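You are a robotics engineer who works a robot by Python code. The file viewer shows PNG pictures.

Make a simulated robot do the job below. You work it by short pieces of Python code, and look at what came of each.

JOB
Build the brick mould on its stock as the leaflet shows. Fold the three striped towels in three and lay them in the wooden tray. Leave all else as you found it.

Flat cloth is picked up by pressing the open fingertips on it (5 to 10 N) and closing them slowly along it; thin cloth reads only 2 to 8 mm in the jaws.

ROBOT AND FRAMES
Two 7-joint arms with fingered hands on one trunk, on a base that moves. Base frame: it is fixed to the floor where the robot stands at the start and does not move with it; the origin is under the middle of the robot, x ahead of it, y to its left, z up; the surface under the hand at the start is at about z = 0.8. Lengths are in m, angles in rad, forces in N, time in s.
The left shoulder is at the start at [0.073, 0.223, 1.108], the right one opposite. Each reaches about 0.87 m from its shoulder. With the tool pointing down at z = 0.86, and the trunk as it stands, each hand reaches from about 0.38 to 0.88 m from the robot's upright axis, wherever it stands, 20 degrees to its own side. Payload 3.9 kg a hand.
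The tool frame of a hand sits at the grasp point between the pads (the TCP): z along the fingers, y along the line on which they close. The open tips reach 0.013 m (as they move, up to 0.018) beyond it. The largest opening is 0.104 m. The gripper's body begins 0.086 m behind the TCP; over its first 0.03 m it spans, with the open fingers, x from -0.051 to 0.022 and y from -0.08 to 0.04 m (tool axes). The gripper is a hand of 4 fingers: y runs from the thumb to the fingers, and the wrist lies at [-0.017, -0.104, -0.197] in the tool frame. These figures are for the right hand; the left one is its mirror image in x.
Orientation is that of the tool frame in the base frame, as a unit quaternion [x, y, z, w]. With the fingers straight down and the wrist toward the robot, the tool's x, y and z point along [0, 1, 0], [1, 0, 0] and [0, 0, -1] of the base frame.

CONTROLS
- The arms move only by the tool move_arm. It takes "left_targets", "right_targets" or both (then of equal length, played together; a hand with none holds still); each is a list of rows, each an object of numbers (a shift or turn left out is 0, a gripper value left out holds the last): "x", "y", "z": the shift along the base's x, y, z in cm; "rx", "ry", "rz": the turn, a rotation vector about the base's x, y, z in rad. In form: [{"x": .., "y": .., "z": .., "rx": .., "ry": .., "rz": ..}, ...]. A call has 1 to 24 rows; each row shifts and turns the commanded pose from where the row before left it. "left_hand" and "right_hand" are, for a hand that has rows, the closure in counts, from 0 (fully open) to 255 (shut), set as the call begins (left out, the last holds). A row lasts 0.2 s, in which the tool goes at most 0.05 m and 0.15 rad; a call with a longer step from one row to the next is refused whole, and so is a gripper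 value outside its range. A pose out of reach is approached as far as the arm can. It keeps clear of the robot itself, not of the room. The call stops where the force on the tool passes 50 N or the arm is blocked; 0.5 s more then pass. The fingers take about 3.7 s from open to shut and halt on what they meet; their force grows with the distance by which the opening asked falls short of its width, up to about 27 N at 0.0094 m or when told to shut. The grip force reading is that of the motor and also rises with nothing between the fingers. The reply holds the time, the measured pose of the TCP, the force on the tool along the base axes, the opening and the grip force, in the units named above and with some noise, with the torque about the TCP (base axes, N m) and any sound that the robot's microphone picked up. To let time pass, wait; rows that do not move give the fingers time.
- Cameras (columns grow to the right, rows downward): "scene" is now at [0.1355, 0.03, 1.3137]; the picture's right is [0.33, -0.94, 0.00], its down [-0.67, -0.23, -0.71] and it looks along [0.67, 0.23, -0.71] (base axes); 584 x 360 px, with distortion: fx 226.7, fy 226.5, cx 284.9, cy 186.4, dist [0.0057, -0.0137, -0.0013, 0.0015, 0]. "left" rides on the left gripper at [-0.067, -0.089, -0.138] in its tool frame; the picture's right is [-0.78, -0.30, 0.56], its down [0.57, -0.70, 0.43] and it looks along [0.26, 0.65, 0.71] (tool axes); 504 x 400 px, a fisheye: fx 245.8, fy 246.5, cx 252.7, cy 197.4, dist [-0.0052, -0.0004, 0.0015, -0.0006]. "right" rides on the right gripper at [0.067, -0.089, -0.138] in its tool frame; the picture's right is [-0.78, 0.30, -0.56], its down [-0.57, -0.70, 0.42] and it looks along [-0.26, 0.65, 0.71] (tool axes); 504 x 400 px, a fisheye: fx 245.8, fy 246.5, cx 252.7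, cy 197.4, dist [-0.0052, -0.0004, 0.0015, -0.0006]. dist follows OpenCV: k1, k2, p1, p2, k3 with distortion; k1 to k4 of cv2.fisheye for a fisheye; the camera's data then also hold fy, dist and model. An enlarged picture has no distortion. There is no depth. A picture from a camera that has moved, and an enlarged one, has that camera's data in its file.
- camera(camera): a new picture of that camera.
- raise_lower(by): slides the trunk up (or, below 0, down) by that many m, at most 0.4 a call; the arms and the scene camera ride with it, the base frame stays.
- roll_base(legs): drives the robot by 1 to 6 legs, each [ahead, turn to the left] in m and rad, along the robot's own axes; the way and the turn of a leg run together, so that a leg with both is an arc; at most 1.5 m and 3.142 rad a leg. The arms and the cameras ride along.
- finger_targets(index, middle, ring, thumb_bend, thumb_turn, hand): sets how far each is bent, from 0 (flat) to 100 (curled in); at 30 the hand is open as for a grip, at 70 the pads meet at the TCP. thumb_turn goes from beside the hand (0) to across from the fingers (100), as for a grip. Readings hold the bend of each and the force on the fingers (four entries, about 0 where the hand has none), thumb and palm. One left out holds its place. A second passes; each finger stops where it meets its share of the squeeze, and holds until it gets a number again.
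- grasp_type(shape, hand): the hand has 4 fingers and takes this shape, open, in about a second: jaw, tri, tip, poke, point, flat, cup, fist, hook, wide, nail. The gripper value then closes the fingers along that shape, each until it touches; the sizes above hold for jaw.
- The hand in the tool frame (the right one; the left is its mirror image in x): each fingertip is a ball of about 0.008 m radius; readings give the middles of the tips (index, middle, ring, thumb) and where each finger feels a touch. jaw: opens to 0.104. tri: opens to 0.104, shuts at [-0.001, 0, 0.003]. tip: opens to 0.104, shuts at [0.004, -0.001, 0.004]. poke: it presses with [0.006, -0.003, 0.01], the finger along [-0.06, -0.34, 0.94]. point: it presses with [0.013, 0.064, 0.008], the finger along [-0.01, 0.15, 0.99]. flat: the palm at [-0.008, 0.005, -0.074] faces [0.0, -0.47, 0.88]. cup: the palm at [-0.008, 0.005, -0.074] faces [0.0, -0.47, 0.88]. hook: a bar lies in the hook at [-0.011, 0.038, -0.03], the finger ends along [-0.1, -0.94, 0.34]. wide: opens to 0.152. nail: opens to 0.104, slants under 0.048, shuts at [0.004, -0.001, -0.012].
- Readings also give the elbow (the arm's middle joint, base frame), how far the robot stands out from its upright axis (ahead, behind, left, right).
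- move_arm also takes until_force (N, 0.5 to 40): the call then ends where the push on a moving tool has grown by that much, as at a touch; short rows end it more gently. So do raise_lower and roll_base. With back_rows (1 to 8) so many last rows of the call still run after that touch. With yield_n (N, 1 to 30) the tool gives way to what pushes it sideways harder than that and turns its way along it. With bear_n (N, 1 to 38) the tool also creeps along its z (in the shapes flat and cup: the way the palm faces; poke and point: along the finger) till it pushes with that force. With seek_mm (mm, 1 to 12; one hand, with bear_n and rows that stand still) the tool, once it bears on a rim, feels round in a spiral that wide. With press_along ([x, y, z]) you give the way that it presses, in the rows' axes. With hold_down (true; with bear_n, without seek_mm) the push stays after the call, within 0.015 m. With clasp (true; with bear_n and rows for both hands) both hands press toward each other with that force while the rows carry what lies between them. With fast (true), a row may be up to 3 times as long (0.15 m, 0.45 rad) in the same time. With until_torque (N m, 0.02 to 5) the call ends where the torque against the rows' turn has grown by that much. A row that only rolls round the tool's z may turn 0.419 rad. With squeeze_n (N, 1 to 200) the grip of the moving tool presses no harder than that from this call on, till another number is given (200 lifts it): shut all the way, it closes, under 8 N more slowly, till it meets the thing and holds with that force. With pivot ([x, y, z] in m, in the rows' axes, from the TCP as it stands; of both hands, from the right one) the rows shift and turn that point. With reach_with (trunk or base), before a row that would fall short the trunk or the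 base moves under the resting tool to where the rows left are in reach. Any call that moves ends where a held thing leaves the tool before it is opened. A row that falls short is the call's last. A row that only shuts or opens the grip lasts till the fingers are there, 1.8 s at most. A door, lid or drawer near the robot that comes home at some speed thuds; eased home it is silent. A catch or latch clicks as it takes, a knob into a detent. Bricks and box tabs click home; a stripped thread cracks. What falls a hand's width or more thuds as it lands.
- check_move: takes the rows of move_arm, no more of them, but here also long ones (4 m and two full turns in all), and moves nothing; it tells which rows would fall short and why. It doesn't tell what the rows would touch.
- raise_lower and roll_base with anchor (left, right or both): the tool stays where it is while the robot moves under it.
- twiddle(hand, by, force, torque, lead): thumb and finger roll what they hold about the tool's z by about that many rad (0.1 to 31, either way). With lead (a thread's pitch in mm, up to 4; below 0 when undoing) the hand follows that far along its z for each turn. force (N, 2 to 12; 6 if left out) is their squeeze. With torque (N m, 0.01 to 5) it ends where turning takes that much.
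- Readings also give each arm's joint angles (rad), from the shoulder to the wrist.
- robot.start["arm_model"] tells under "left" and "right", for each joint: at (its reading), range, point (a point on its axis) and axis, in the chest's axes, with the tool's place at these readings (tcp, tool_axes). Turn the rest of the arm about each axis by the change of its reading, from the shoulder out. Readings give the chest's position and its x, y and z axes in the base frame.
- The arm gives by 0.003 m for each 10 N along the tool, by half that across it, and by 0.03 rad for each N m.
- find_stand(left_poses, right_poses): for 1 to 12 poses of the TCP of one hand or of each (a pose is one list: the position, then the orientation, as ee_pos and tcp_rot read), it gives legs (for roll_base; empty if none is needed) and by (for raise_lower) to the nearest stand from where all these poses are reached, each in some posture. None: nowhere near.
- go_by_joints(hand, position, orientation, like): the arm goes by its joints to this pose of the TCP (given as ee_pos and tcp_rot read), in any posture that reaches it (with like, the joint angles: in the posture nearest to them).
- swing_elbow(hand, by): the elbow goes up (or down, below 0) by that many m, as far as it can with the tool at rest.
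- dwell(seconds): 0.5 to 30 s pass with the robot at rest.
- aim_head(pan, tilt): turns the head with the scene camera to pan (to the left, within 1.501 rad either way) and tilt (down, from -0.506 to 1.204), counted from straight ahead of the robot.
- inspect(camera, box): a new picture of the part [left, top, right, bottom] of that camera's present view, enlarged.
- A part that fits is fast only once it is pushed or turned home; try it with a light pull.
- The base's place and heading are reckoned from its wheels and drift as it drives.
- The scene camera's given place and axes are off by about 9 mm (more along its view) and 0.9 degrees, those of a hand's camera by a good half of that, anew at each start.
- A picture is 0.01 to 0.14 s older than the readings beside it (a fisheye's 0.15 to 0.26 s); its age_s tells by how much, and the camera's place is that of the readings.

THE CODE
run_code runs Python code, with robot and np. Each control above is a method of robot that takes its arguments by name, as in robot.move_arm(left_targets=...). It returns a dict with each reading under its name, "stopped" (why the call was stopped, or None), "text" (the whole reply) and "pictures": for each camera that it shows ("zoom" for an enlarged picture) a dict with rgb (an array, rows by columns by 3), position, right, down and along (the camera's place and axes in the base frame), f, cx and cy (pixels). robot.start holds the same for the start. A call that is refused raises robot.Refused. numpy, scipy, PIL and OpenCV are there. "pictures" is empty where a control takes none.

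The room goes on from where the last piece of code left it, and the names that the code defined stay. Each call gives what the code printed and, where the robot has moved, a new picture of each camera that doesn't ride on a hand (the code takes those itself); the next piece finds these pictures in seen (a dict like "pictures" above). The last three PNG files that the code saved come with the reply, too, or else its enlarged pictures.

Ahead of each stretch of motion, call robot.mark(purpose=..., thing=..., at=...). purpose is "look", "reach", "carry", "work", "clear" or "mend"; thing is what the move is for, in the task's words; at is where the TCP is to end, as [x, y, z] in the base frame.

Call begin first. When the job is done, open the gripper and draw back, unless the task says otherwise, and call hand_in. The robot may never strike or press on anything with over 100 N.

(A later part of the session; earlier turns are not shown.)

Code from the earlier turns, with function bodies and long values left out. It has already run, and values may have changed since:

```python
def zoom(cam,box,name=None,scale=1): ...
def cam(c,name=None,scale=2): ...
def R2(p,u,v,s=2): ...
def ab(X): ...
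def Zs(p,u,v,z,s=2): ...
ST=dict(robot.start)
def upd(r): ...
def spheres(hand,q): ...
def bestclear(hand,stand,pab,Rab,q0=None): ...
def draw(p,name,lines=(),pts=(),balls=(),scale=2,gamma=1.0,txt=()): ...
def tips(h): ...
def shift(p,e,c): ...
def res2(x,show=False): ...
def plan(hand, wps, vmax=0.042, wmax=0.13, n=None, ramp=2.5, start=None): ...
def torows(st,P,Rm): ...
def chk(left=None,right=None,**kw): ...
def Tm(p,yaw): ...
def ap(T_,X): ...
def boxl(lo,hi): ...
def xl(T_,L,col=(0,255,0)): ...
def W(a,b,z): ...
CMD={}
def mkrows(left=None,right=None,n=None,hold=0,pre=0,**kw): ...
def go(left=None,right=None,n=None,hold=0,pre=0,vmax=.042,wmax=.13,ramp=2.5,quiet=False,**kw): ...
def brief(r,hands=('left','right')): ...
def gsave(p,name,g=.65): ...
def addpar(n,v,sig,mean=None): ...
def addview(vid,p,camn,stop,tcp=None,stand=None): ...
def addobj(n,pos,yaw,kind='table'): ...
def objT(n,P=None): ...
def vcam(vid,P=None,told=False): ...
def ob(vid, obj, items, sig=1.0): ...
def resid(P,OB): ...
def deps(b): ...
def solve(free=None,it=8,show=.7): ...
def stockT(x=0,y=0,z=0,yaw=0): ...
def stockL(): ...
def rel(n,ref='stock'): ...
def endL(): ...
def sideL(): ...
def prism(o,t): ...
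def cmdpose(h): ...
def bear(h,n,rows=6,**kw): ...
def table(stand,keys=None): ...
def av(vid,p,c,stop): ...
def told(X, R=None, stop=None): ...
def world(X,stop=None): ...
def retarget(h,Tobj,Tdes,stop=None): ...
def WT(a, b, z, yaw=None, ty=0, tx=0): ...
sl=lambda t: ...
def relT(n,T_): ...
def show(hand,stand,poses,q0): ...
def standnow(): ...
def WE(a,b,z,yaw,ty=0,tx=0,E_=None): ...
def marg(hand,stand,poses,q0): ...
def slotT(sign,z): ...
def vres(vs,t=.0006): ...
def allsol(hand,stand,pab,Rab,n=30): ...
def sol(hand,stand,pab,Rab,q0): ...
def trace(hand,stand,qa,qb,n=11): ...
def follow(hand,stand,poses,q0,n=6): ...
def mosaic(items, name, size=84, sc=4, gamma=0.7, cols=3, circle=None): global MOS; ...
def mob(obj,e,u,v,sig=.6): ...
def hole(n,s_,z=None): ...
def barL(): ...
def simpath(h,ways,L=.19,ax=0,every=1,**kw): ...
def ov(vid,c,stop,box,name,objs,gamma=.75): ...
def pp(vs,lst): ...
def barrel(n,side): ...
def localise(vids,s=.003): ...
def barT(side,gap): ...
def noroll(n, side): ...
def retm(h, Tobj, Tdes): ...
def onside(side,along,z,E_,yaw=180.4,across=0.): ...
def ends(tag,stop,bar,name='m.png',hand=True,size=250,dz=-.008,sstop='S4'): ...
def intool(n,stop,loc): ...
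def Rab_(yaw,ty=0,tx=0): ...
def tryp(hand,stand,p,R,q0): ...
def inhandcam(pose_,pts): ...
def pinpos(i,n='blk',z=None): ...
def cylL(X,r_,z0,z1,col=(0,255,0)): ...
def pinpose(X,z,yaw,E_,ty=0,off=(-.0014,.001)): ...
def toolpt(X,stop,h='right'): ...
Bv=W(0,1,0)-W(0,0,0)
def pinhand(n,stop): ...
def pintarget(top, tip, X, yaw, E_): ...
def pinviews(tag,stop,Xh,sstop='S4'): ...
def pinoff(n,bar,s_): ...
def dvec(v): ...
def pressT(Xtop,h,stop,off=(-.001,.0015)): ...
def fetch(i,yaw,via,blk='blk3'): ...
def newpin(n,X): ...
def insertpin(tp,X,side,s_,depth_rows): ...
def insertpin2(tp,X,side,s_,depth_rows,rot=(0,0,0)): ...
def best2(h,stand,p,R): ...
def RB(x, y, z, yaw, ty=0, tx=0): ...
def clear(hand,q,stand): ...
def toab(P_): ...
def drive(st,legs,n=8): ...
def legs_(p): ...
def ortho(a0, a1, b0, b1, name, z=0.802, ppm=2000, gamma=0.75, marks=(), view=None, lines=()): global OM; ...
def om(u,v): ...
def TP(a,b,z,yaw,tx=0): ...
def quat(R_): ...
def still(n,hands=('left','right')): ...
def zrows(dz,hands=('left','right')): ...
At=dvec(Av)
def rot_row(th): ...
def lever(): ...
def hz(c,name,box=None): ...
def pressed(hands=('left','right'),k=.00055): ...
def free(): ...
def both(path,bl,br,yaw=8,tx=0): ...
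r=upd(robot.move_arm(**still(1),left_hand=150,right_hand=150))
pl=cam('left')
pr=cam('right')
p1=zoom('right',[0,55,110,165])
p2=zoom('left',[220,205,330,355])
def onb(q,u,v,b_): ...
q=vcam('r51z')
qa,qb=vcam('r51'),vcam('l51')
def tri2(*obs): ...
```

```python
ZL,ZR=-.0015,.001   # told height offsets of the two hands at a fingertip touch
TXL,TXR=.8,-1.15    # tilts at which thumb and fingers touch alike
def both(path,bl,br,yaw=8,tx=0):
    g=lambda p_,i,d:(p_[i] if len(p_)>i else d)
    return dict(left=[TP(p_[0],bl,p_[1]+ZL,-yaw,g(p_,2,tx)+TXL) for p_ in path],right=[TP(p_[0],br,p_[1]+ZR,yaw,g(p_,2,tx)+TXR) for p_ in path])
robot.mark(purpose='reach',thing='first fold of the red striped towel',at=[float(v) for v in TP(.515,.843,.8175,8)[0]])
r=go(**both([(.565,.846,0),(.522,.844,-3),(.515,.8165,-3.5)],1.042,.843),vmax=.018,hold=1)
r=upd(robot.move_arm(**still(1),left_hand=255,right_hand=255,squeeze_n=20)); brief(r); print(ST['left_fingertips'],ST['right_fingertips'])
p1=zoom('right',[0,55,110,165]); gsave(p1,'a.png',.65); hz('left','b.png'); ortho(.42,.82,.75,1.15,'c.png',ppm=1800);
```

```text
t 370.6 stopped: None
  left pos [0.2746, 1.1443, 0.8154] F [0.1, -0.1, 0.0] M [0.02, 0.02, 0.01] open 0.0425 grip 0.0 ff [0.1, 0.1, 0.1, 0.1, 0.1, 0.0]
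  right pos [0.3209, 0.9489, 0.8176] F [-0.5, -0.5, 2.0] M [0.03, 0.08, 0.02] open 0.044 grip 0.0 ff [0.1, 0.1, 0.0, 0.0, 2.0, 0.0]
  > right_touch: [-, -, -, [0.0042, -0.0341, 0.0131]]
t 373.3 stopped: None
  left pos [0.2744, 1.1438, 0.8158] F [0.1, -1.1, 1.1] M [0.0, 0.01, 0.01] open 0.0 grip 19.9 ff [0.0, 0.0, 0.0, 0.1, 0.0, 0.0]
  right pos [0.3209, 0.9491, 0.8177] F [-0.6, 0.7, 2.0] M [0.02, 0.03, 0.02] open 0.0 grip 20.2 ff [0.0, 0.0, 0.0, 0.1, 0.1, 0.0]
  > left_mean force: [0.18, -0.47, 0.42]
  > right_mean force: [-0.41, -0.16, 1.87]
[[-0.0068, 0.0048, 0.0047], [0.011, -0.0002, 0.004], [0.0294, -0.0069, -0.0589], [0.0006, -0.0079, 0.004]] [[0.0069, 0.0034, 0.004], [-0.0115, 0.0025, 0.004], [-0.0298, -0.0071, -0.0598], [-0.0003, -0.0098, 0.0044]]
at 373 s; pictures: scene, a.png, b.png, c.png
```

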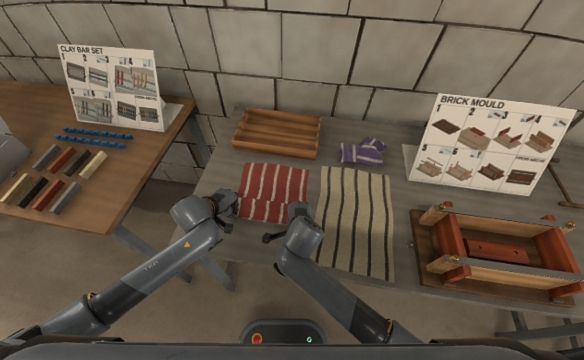

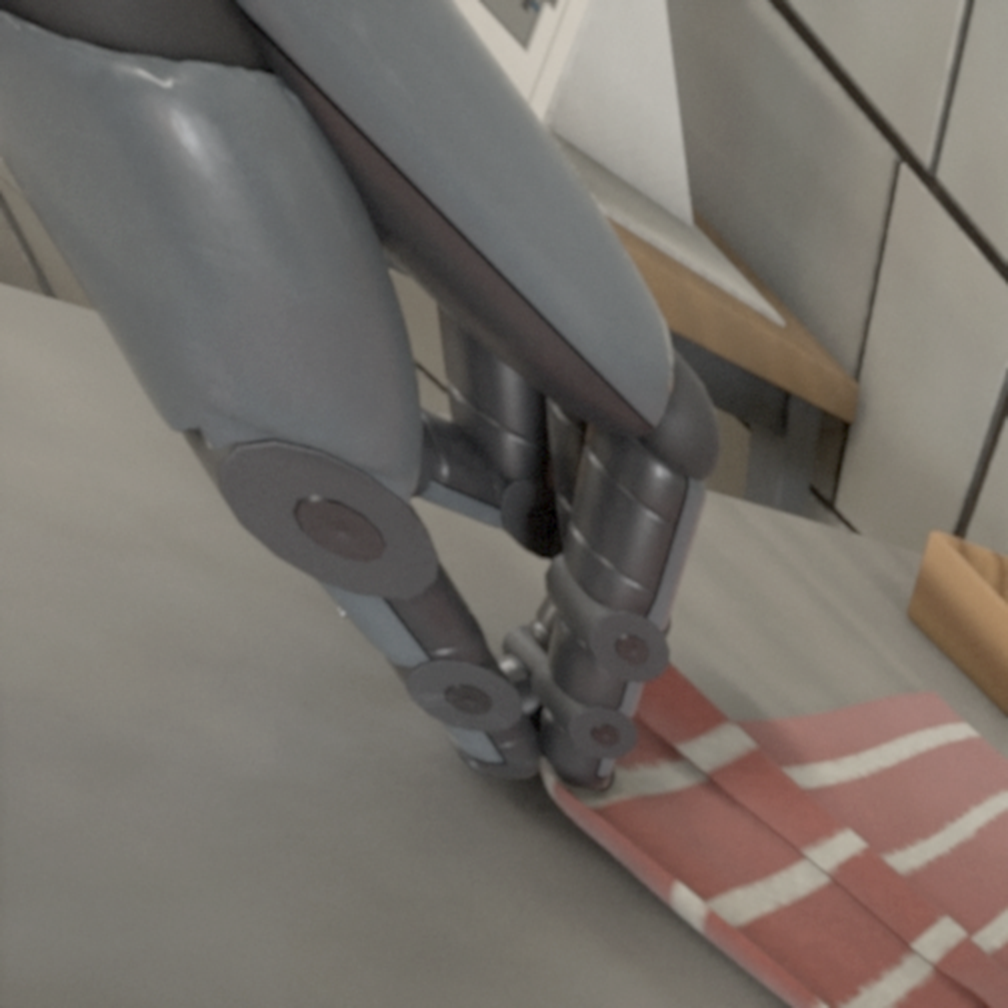

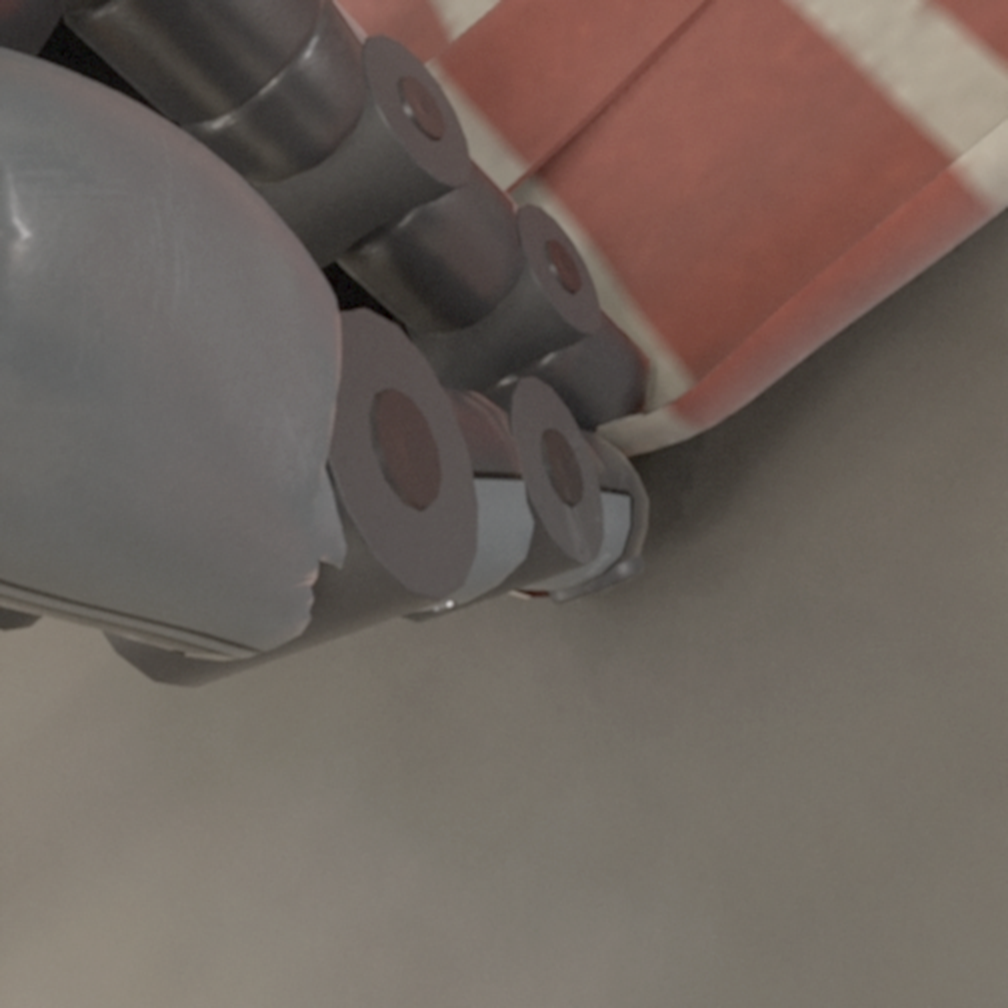

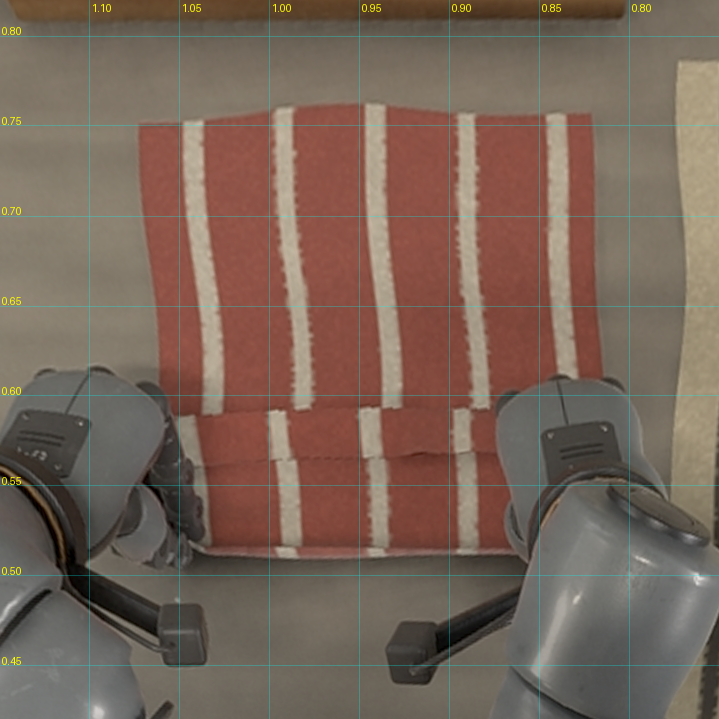

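```python
robot.mark(purpose='work',thing='roll the red striped towel over onto its far third',at=[float(v) for v in TP(.745,.843,.833,8)[0]])
r=go(**both([(.528,.86,-2),(.575,.912,0),(.635,.937,0)],1.042,.843),vmax=.024)
pl=cam('left'); gsave(pl,'a.png',.7); pr=cam('right'); gsave(pr,'b.png',.7); p1=zoom('right',[10,50,130,170]); gsave(p1,'c.png',.65)
```

```text
t 375.8 stopped: None
  left pos [0.3915, 1.1716, 0.9366] F [0.2, -0.8, -0.3] M [0.03, -0.02, 0.01] open 0.0 grip 19.7 ff [0.1, 0.0, 0.0, 0.0, 0.1, 0.1]
  right pos [0.4381, 0.9767, 0.9382] F [0.1, 0.5, -0.2] M [0.03, 0.0, 0.01] open 0.0 grip 19.7 ff [0.0, 0.2, 0.0, 0.0, 0.1, 0.1]
at 377 s; pictures: scene, a.png, b.png, c.png
```

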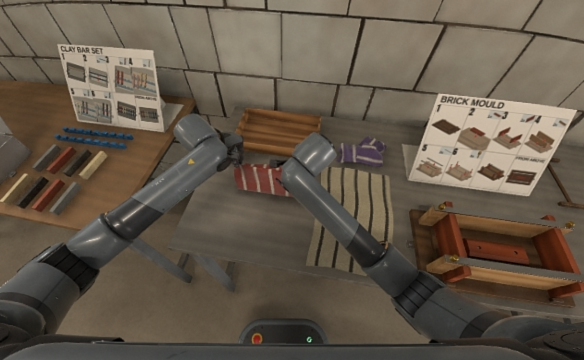

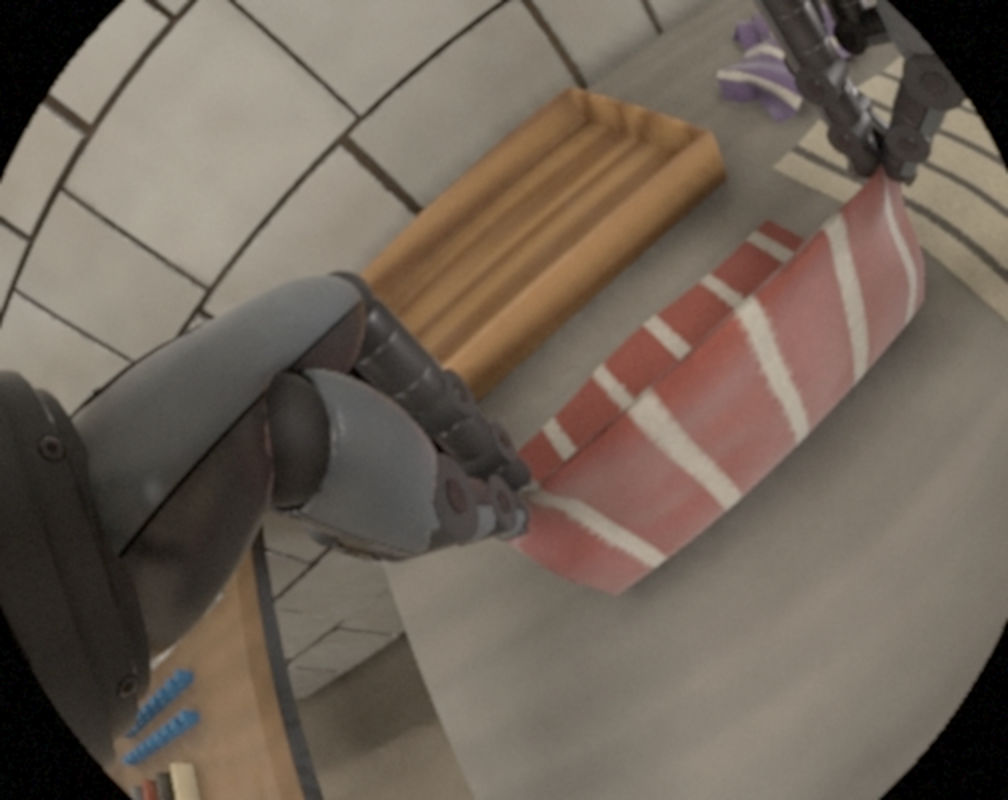

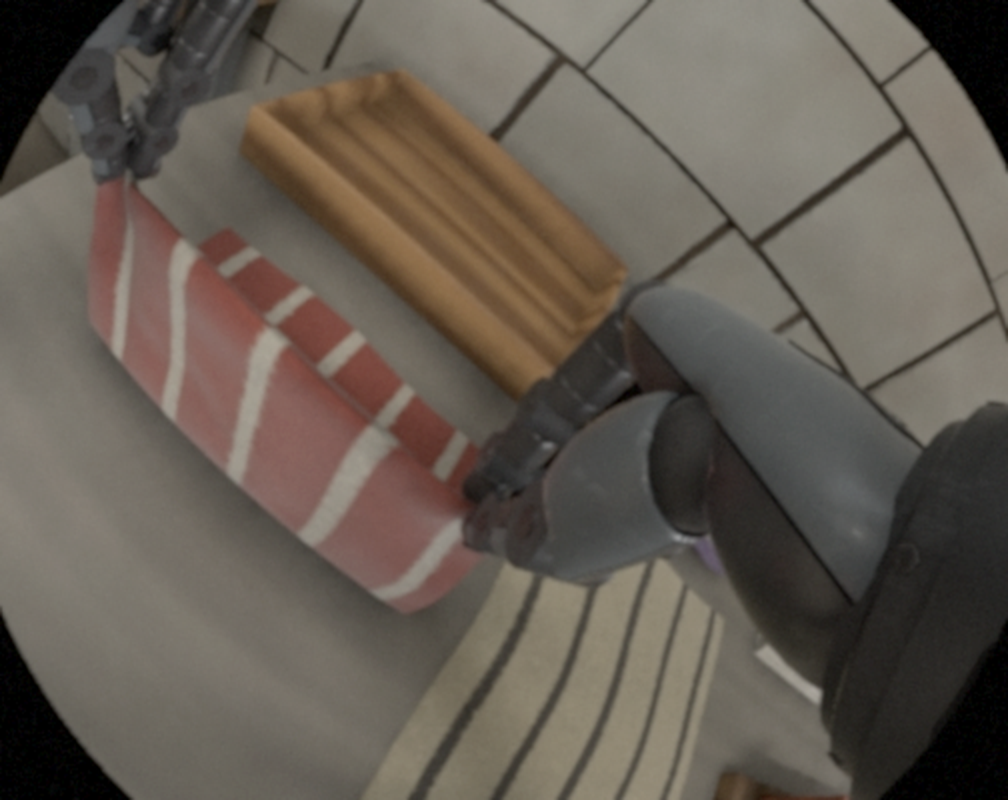

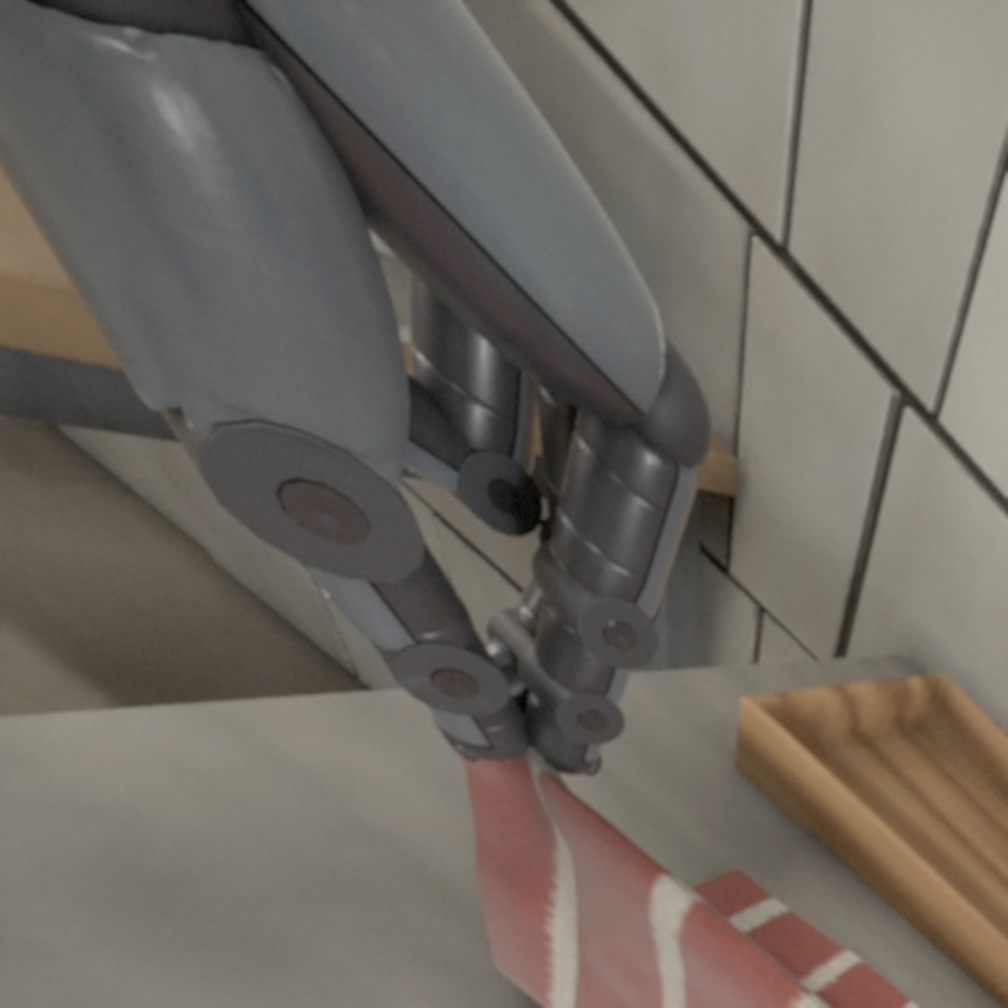

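```python
av('r52',pr,'right','R50'); av('l52',pl,'left','L50'); print(ab(Zs(vcam('r52'),230,229,.802)),ab(Zs(vcam('l52'),768,222,.802)))
r=go(**both([(.69,.895),(.739,.834)],1.042,.843),vmax=.02)
r=upd(robot.move_arm(**still(1),left_hand=150,right_hand=150)); brief(r)
robot.mark(purpose='reach',thing='near side of the folded red striped towel',at=[float(v) for v in TP(.64,.843,.82,8)[0]])
r=go(**both([(.725,.853),(.655,.86)],1.042,.843),vmax=.025)
pl=cam('left'); gsave(pl,'a.png',.7); pr=cam('right'); gsave(pr,'b.png',.7); av('r53',pr,'right','R50'); av('l53',pl,'left','L50'); ortho(.55,.82,.78,1.12,'c.png',view='r53',z=.808,ppm=2400);
```

```text
[0.747 1.069 0.802] [0.7463 0.8197 0.802 ]
t 379.3 stopped: None
  left pos [0.4935, 1.1952, 0.8335] F [0.4, -1.5, 0.0] M [0.01, -0.02, 0.01] open 0.0 grip 20.1 ff [0.0, 0.0, 0.0, 0.1, 0.0, 0.0]
  right pos [0.5391, 1.0003, 0.8346] F [-0.6, 0.9, 0.2] M [0.07, -0.02, 0.03] open 0.0 grip 19.8 ff [0.0, 0.1, 0.0, 0.0, 0.1, 0.0]
t 380.4 stopped: None
  left pos [0.493, 1.196, 0.8335] F [0.1, 0.0, -0.1] M [0.0, 0.0, -0.01] open 0.0433 grip 0.1 ff [0.0, 0.1, 0.1, 0.1, 0.1, 0.0]
  right pos [0.5393, 1.0003, 0.8343] F [-0.1, -0.1, 0.1] M [0.03, -0.01, 0.0] open 0.0403 grip 0.0 ff [0.1, 0.0, 0.0, 0.0, 0.0, 0.0]
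  > left_mean force: [0.17, -0.57, -0.01]
  > right_mean force: [-0.19, 0.28, 0.09]
t 382.0 stopped: None
  left pos [0.4105, 1.1758, 0.8596] F [0.2, -0.2, -0.1] M [0.04, 0.02, 0.01] open 0.0437 grip 0.0 ff [0.0, 0.0, 0.1, 0.1, 0.0, 0.0]
  right pos [0.4573, 0.9809, 0.8612] F [0.2, -0.2, 0.0] M [0.04, 0.03, 0.02] open 0.0403 grip 0.1 ff [0.0, 0.1, 0.0, 0.0, 0.0, 0.0]
at 382 s; pictures: scene, a.png, b.png, c.png
```

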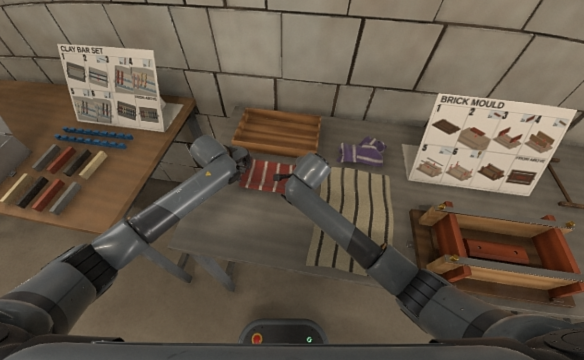

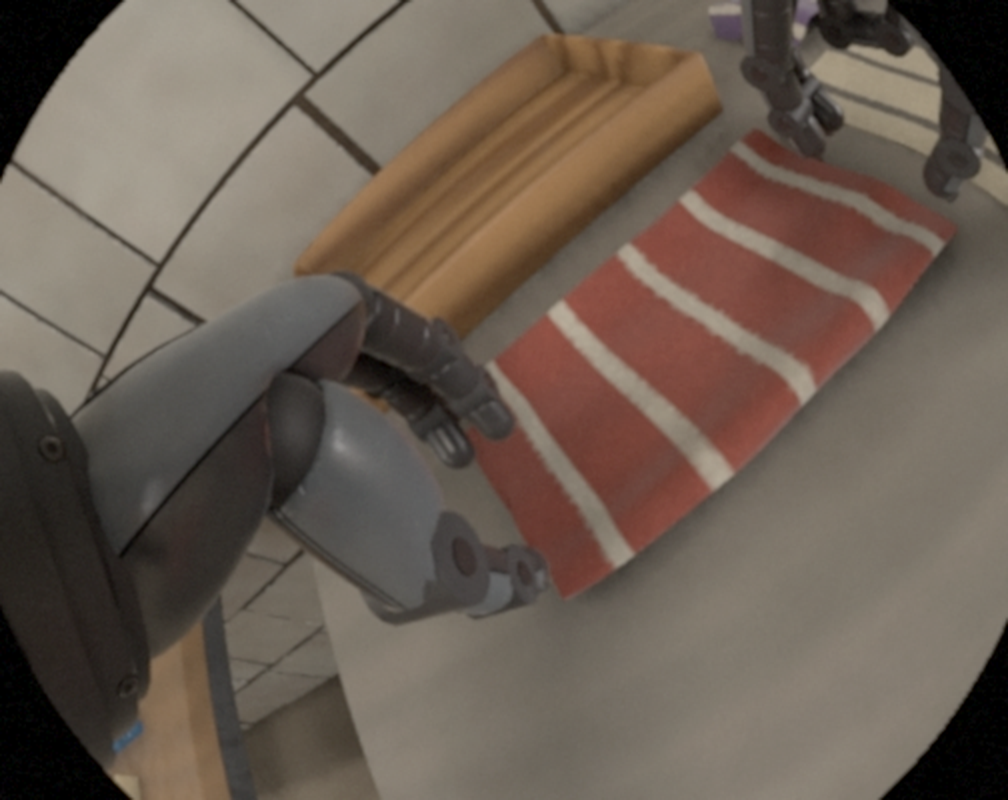

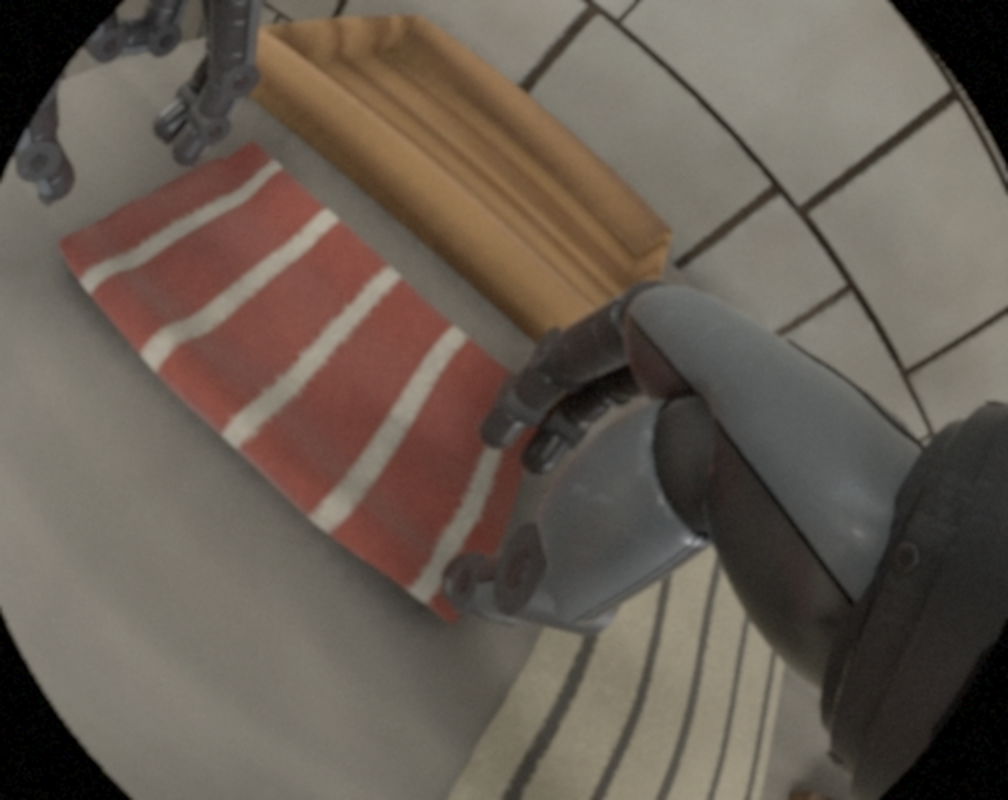

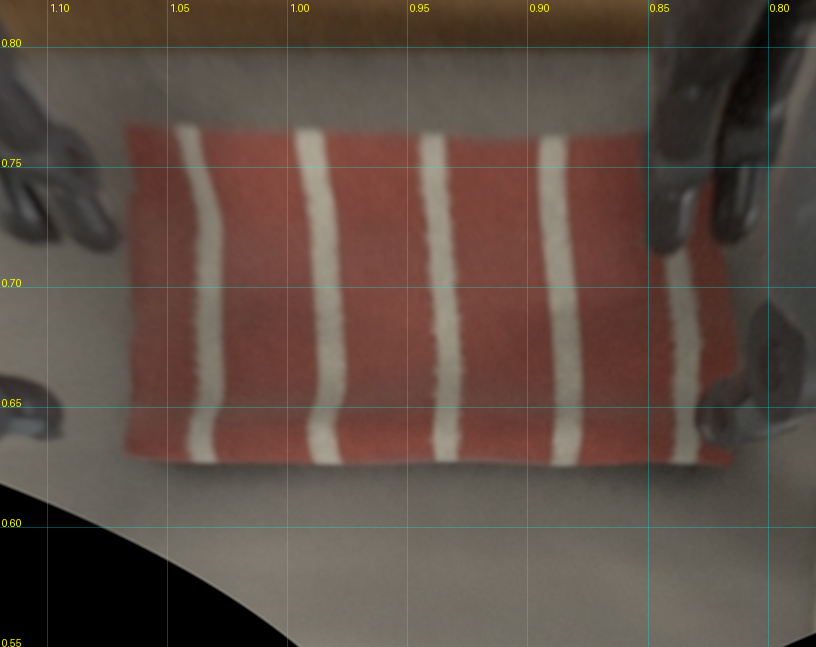

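```python
r=go(**both([(.653,.828,-5.5)],1.042,.843),left_hand=105,right_hand=105,n=4)
r=upd(robot.move_arm(**zrows([-.4,-.3,-.3,-.2,-.2]),until_force=2)); brief(r); CMD.clear()
r=upd(robot.move_arm(**still(4),bear_n=6)); brief(r); lever(); print(ST['left_fingertips'],ST['right_fingertips'])
```

```text
t 383.3 stopped: None
  left pos [0.4092, 1.1757, 0.8275] F [0.3, 0.0, 0.0] M [0.01, 0.02, 0.0] open 0.0599 grip 0.0 ff [0.1, 0.0, 0.1, 0.0, 0.0, 0.0]
  right pos [0.455, 0.981, 0.8288] F [0.1, -0.4, 0.1] M [0.05, 0.02, 0.02] open 0.0585 grip 0.0 ff [0.0, 0.0, 0.0, 0.1, 0.0, 0.0]
t 384.8 stopped: stopped in row 5 (right hand): the force on the tool changed by as much as was asked; the commanded pose now lies on the row's line, as far along as the tool got
  left pos [0.4086, 1.1754, 0.8166] F [0.0, 0.3, 0.1] M [-0.04, 0.01, -0.03] open 0.0599 grip 0.1 ff [0.0, 0.0, 0.0, 0.1, 0.0, 0.0]
  right pos [0.4556, 0.9809, 0.8193] F [0.1, 0.0, 0.3] M [0.0, 0.01, 0.01] open 0.0588 grip 0.0 ff [0.1, 0.1, 0.0, 0.0, 0.2, 0.1]
  > right_touch: [-, -, -, [0.005, -0.045, 0.012]]
t 386.1 stopped: None
  left pos [0.4098, 1.1754, 0.8157] F [0.0, 0.7, 6.7] M [-0.06, 0.32, -0.04] open 0.0636 grip 0.0 ff [0.1, 0.0, 0.0, 0.1, 6.7, 0.1]
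  right pos [0.4549, 0.9808, 0.8193] F [0.6, -0.4, 8.3] M [-0.09, 0.32, 0.03] open 0.0599 grip 0.1 ff [0.1, 0.1, 0.0, 0.1, 8.4, 0.0]
  > left_mean force: [-0.11, 0.34, 4.77]
  > left_touch: [-, -, -, [-0.0038, -0.045, 0.0134]]
  > right_mean force: [0.26, -0.05, 5.12]
  > right_touch: [-, -, -, [0.0038, -0.0447, 0.0116]]
left Fz 6.7 lever a -0.049 b 0.002
right Fz 8.3 lever a -0.040 b -0.002
[[-0.0099, 0.0379, 0.0039], [0.0115, 0.0379, 0.0045], [0.031, -0.0078, -0.0538], [0.0007, -0.0402, 0.0038]] [[0.0096, 0.0382, 0.0034], [-0.0103, 0.0385, 0.0028], [-0.0302, -0.0074, -0.0543], [-0.0005, -0.0387, 0.0037]]
at 386 s; pictures: scene
```

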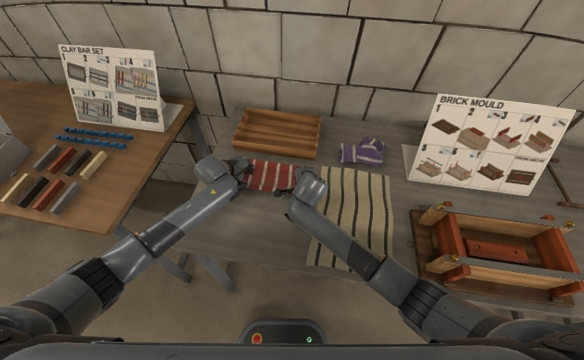

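```python
r=upd(robot.move_arm(left_targets=[rot_row(.02),rot_row(.02),dict(x=0.),dict(x=0.)],right_targets=[rot_row(.02),rot_row(.02),dict(x=0.),dict(x=0.)],bear_n=6)); brief(r); lever()
p1=zoom('right',[0,55,110,165]); gsave(p1,'a.png',.65)
```

```text
t 387.3 stopped: None
  left pos [0.4096, 1.1757, 0.8139] F [-0.4, 0.0, 5.5] M [0.04, 0.19, -0.01] open 0.0611 grip 0.0 ff [0.0, 0.0, 0.0, 0.0, 4.3, 0.1]
  right pos [0.4555, 0.9805, 0.8172] F [0.7, 0.5, 4.0] M [-0.07, 0.15, -0.02] open 0.0585 grip 0.0 ff [0.0, 0.0, 0.0, 0.0, 3.9, 0.0]
  > left_mean force: [-0.08, 0.16, 4.89]
  > left_touch: [-, -, -, [-0.0032, -0.0449, 0.0121]]
  > right_mean force: [0.7, 0.2, 3.87]
  > right_touch: [-, -, -, [0.0042, -0.0449, 0.0121]]
left Fz 5.5 lever a -0.032 b 0.015
right Fz 4.0 lever a -0.041 b -0.008
at 387 s; pictures: scene, a.png
```

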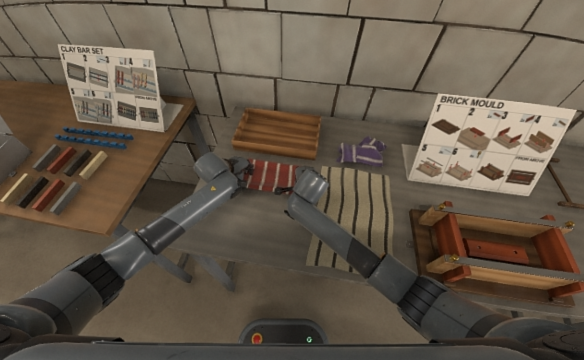

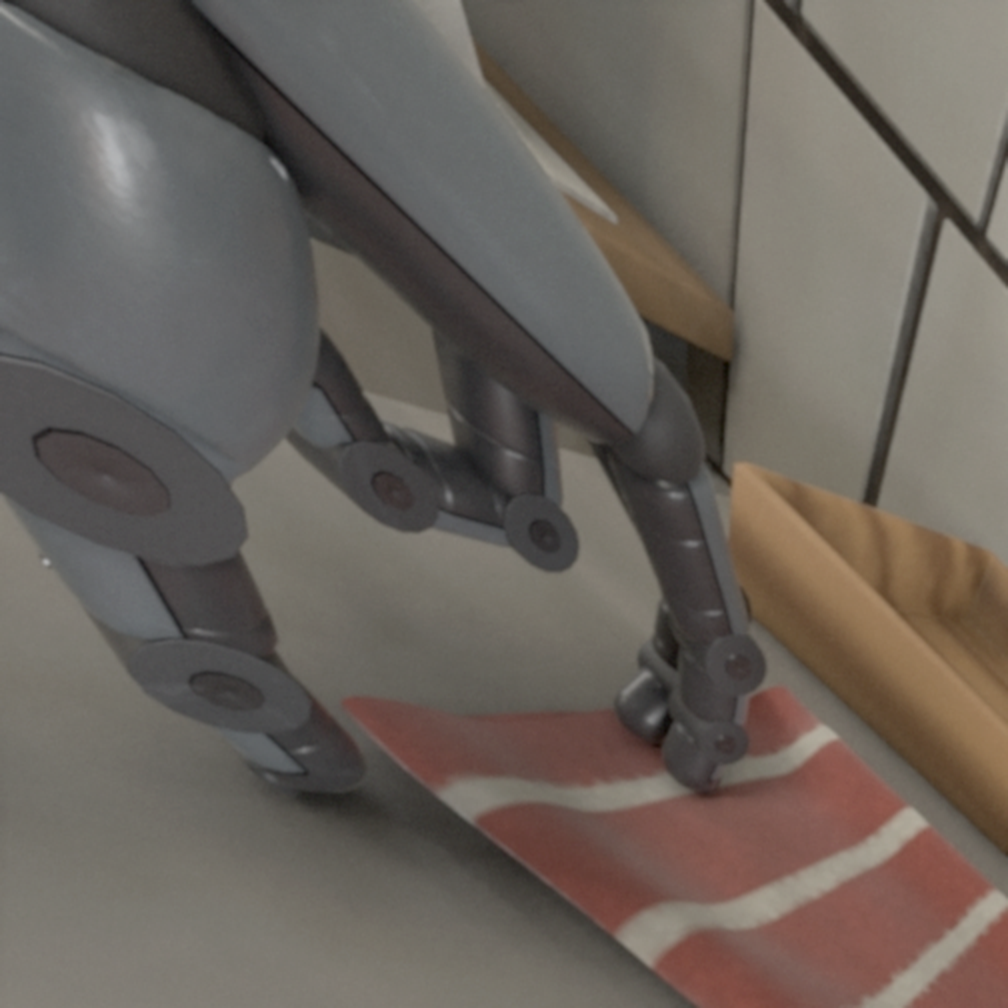

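```python
def frow(d,th=0.): v=At*d; o=rot_row(th); o.update(x=float(v[0]),y=float(v[1])); return o
rowsL=[frow(.25,.012),frow(.25,.01)]+[frow(.25)]*8+[dict(x=0.)]*2; rowsR=[frow(.25,.016),frow(.25,.014)]+[frow(.25)]*8+[dict(x=0.)]*2
r=upd(robot.move_arm(left_targets=rowsL,right_targets=rowsR,bear_n=6,left_hand=255,right_hand=255,squeeze_n=22)); brief(r); lever(); print(ST['left_fingertips'],ST['right_fingertips'])
p1=zoom('right',[0,55,110,165]); gsave(p1,'a.png',.65); hz('left','b.png'); ortho(.55,.85,.75,1.15,'c.png',ppm=2000);
```

```text
t 390.2 stopped: None
  left pos [0.4344, 1.1798, 0.8148] F [1.1, -2.7, 6.4] M [-0.05, 0.0, -0.01] open 0.0 grip 22.1 ff [0.0, 0.0, 0.1, 0.0, 0.0, 0.0]
  right pos [0.4784, 0.9882, 0.8173] F [-2.4, 1.4, 6.7] M [0.03, 0.03, -0.01] open 0.0011 grip 22.4 ff [0.1, 0.0, 0.0, 0.0, 0.0, 0.0]
  > left_mean force: [1.7, -2.82, 7.01]
  > right_mean force: [-1.76, 2.36, 6.56]
left Fz 6.4 lever a -0.002 b -0.008
right Fz 6.7 lever a -0.003 b 0.005
[[-0.0072, 0.0044, 0.0053], [0.0111, 0.0062, 0.0034], [0.0302, -0.0069, -0.0547], [-0.0005, -0.0117, 0.0039]] [[0.0072, 0.0019, 0.0039], [-0.0115, 0.0057, 0.0035], [-0.0296, -0.0067, -0.0565], [-0.0001, -0.0145, 0.0032]]
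at 391 s; pictures: scene, a.png, b.png, c.png
```

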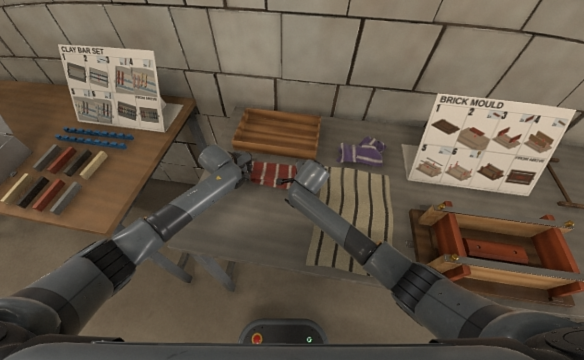

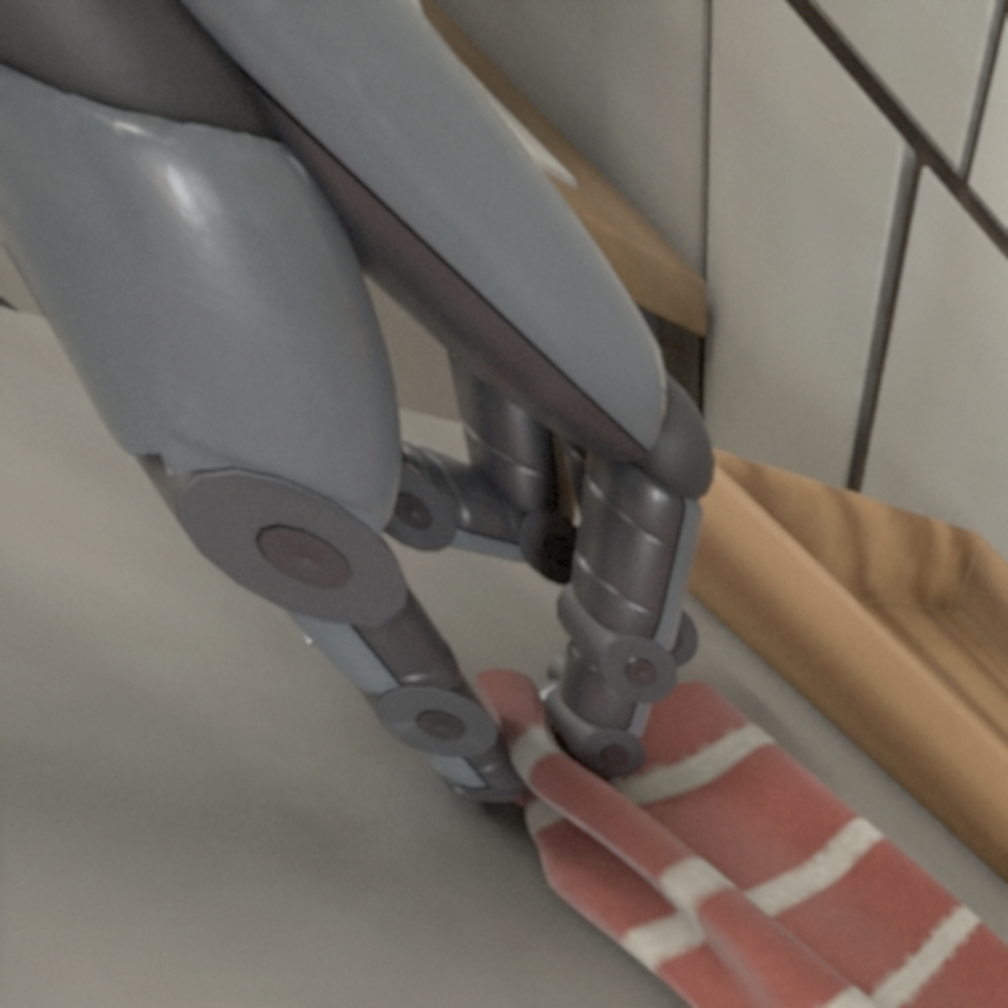

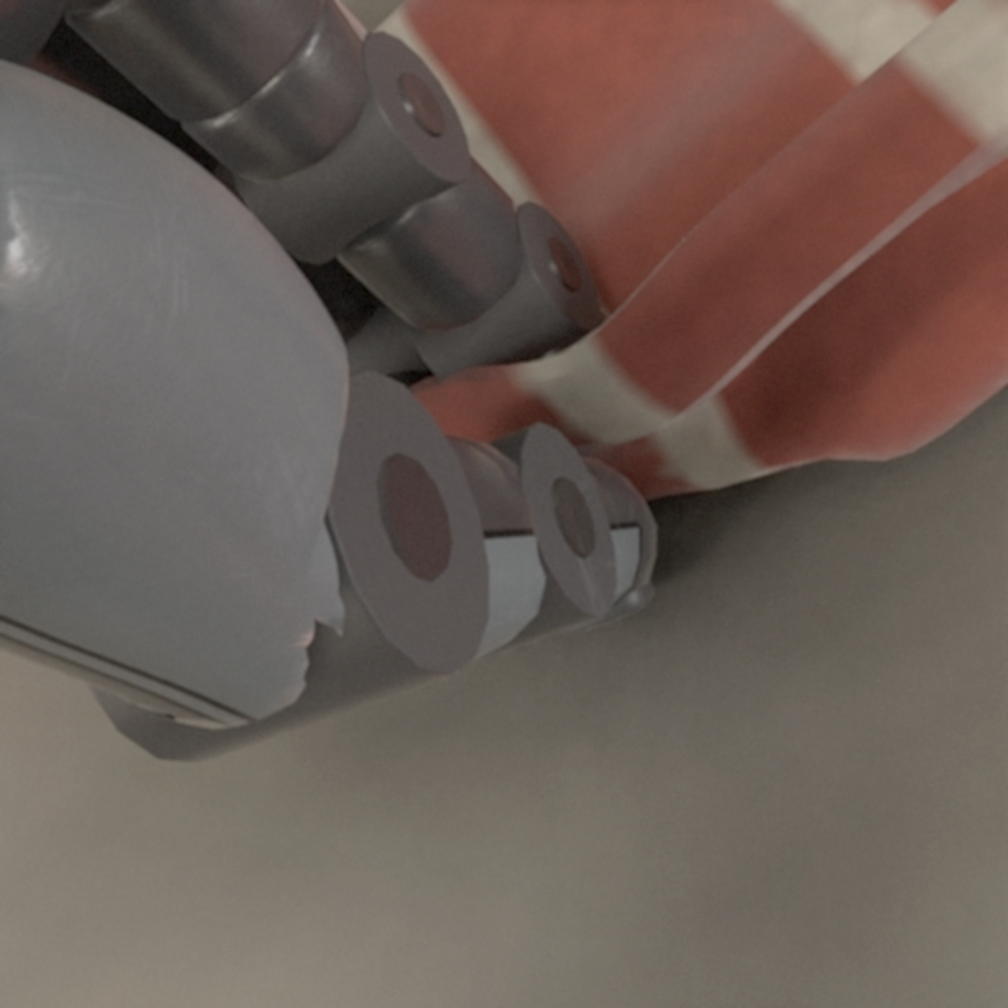

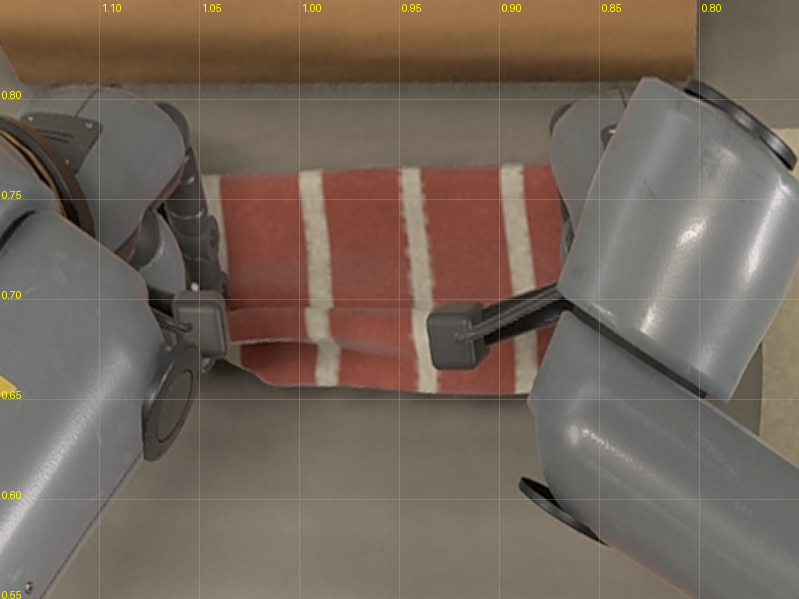

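```python
robot.mark(purpose='carry',thing='folded red striped towel into the wooden tray',at=[float(v) for v in TP(.917,.873,.83,8)[0]])
pressed(); r=go(**both([(.69,.86,-1),(.72,.92,0),(.73,.975,0)],1.042,.843),vmax=.026); free()
pl=cam('left'); gsave(pl,'a.png',.7); pr=cam('right'); gsave(pr,'b.png',.7)
q=vcam('s48'); print('leg foot',ab(Zs(q,465,580,0.)),ab(Zs(q,455,575,0.)),'base front',ab(Zs(q,565,637,.25)),ab(Zs(q,480,680,.25)))
st=standnow()
for d in(.14,.17,.20):
  for dz in(.18,.12):
    s_=(st[0]+d*np.cos(np.radians(st[2])),st[1]+d*np.sin(np.radians(st[2])),st[2],dz)
    print(d,dz,np.round(s_,3),[(round(best2('right',s_,(a_,.873,z_),Rab_(8,0,tx)),2),round(best2('left',s_,(a_,1.072,z_),Rab_(-8,0,tx)),2)) for a_,z_,tx in((.99,.96,0),(.995,.90,0),(.917,.825,0),(.995,.90,-10))])
```

```text
t 393.0 stopped: None
  left pos [0.4839, 1.1928, 0.9724] F [0.6, -2.8, -0.3] M [-0.03, -0.03, 0.0] open 0.0 grip 22.0 ff [0.0, 0.0, 0.1, 0.0, 0.0, 0.0]
  right pos [0.531, 0.998, 0.9755] F [-1.0, 2.9, -0.1] M [0.05, -0.04, -0.02] open 0.0 grip 21.9 ff [0.1, 0.0, 0.0, 0.0, 0.1, 0.0]
leg foot [0.4073 1.1762 0.    ] [0.4154 1.2104 0.    ] base front [0.2936 0.8451 0.25  ] [0.1761 1.0181 0.25  ]
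0.14 0.18 [ 0.201  0.822 10.111  0.18 ] [(0.74, -1), (0.41, -1), (0.71, 0.63), (0.69, -1)]
0.14 0.12 [ 0.201  0.822 10.111  0.12 ] [(0.83, 0.35), (0.72, -1), (0.82, 0.87), (0.79, 0.59)]
0.17 0.18 [ 0.231  0.827 10.111  0.18 ] [(0.85, 0.73), (0.74, -1), (0.78, 0.85), (0.78, 0.72)]
0.17 0.12 [ 0.231  0.827 10.111  0.12 ] [(0.88, 0.88), (0.84, 0.66), (0.89, 0.97), (0.87, 0.89)]
0.2 0.18 [ 0.26   0.832 10.111  0.18 ] [(0.91, 0.93), (0.83, 0.8), (0.84, 0.94), (0.85, 0.89)]
0.2 0.12 [ 0.26   0.832 10.111  0.12 ] [(0.83, 1.0), (0.92, 0.91), (0.9, 1.04), (0.94, 0.98)]
at 393 s; pictures: scene, a.png, b.png
```

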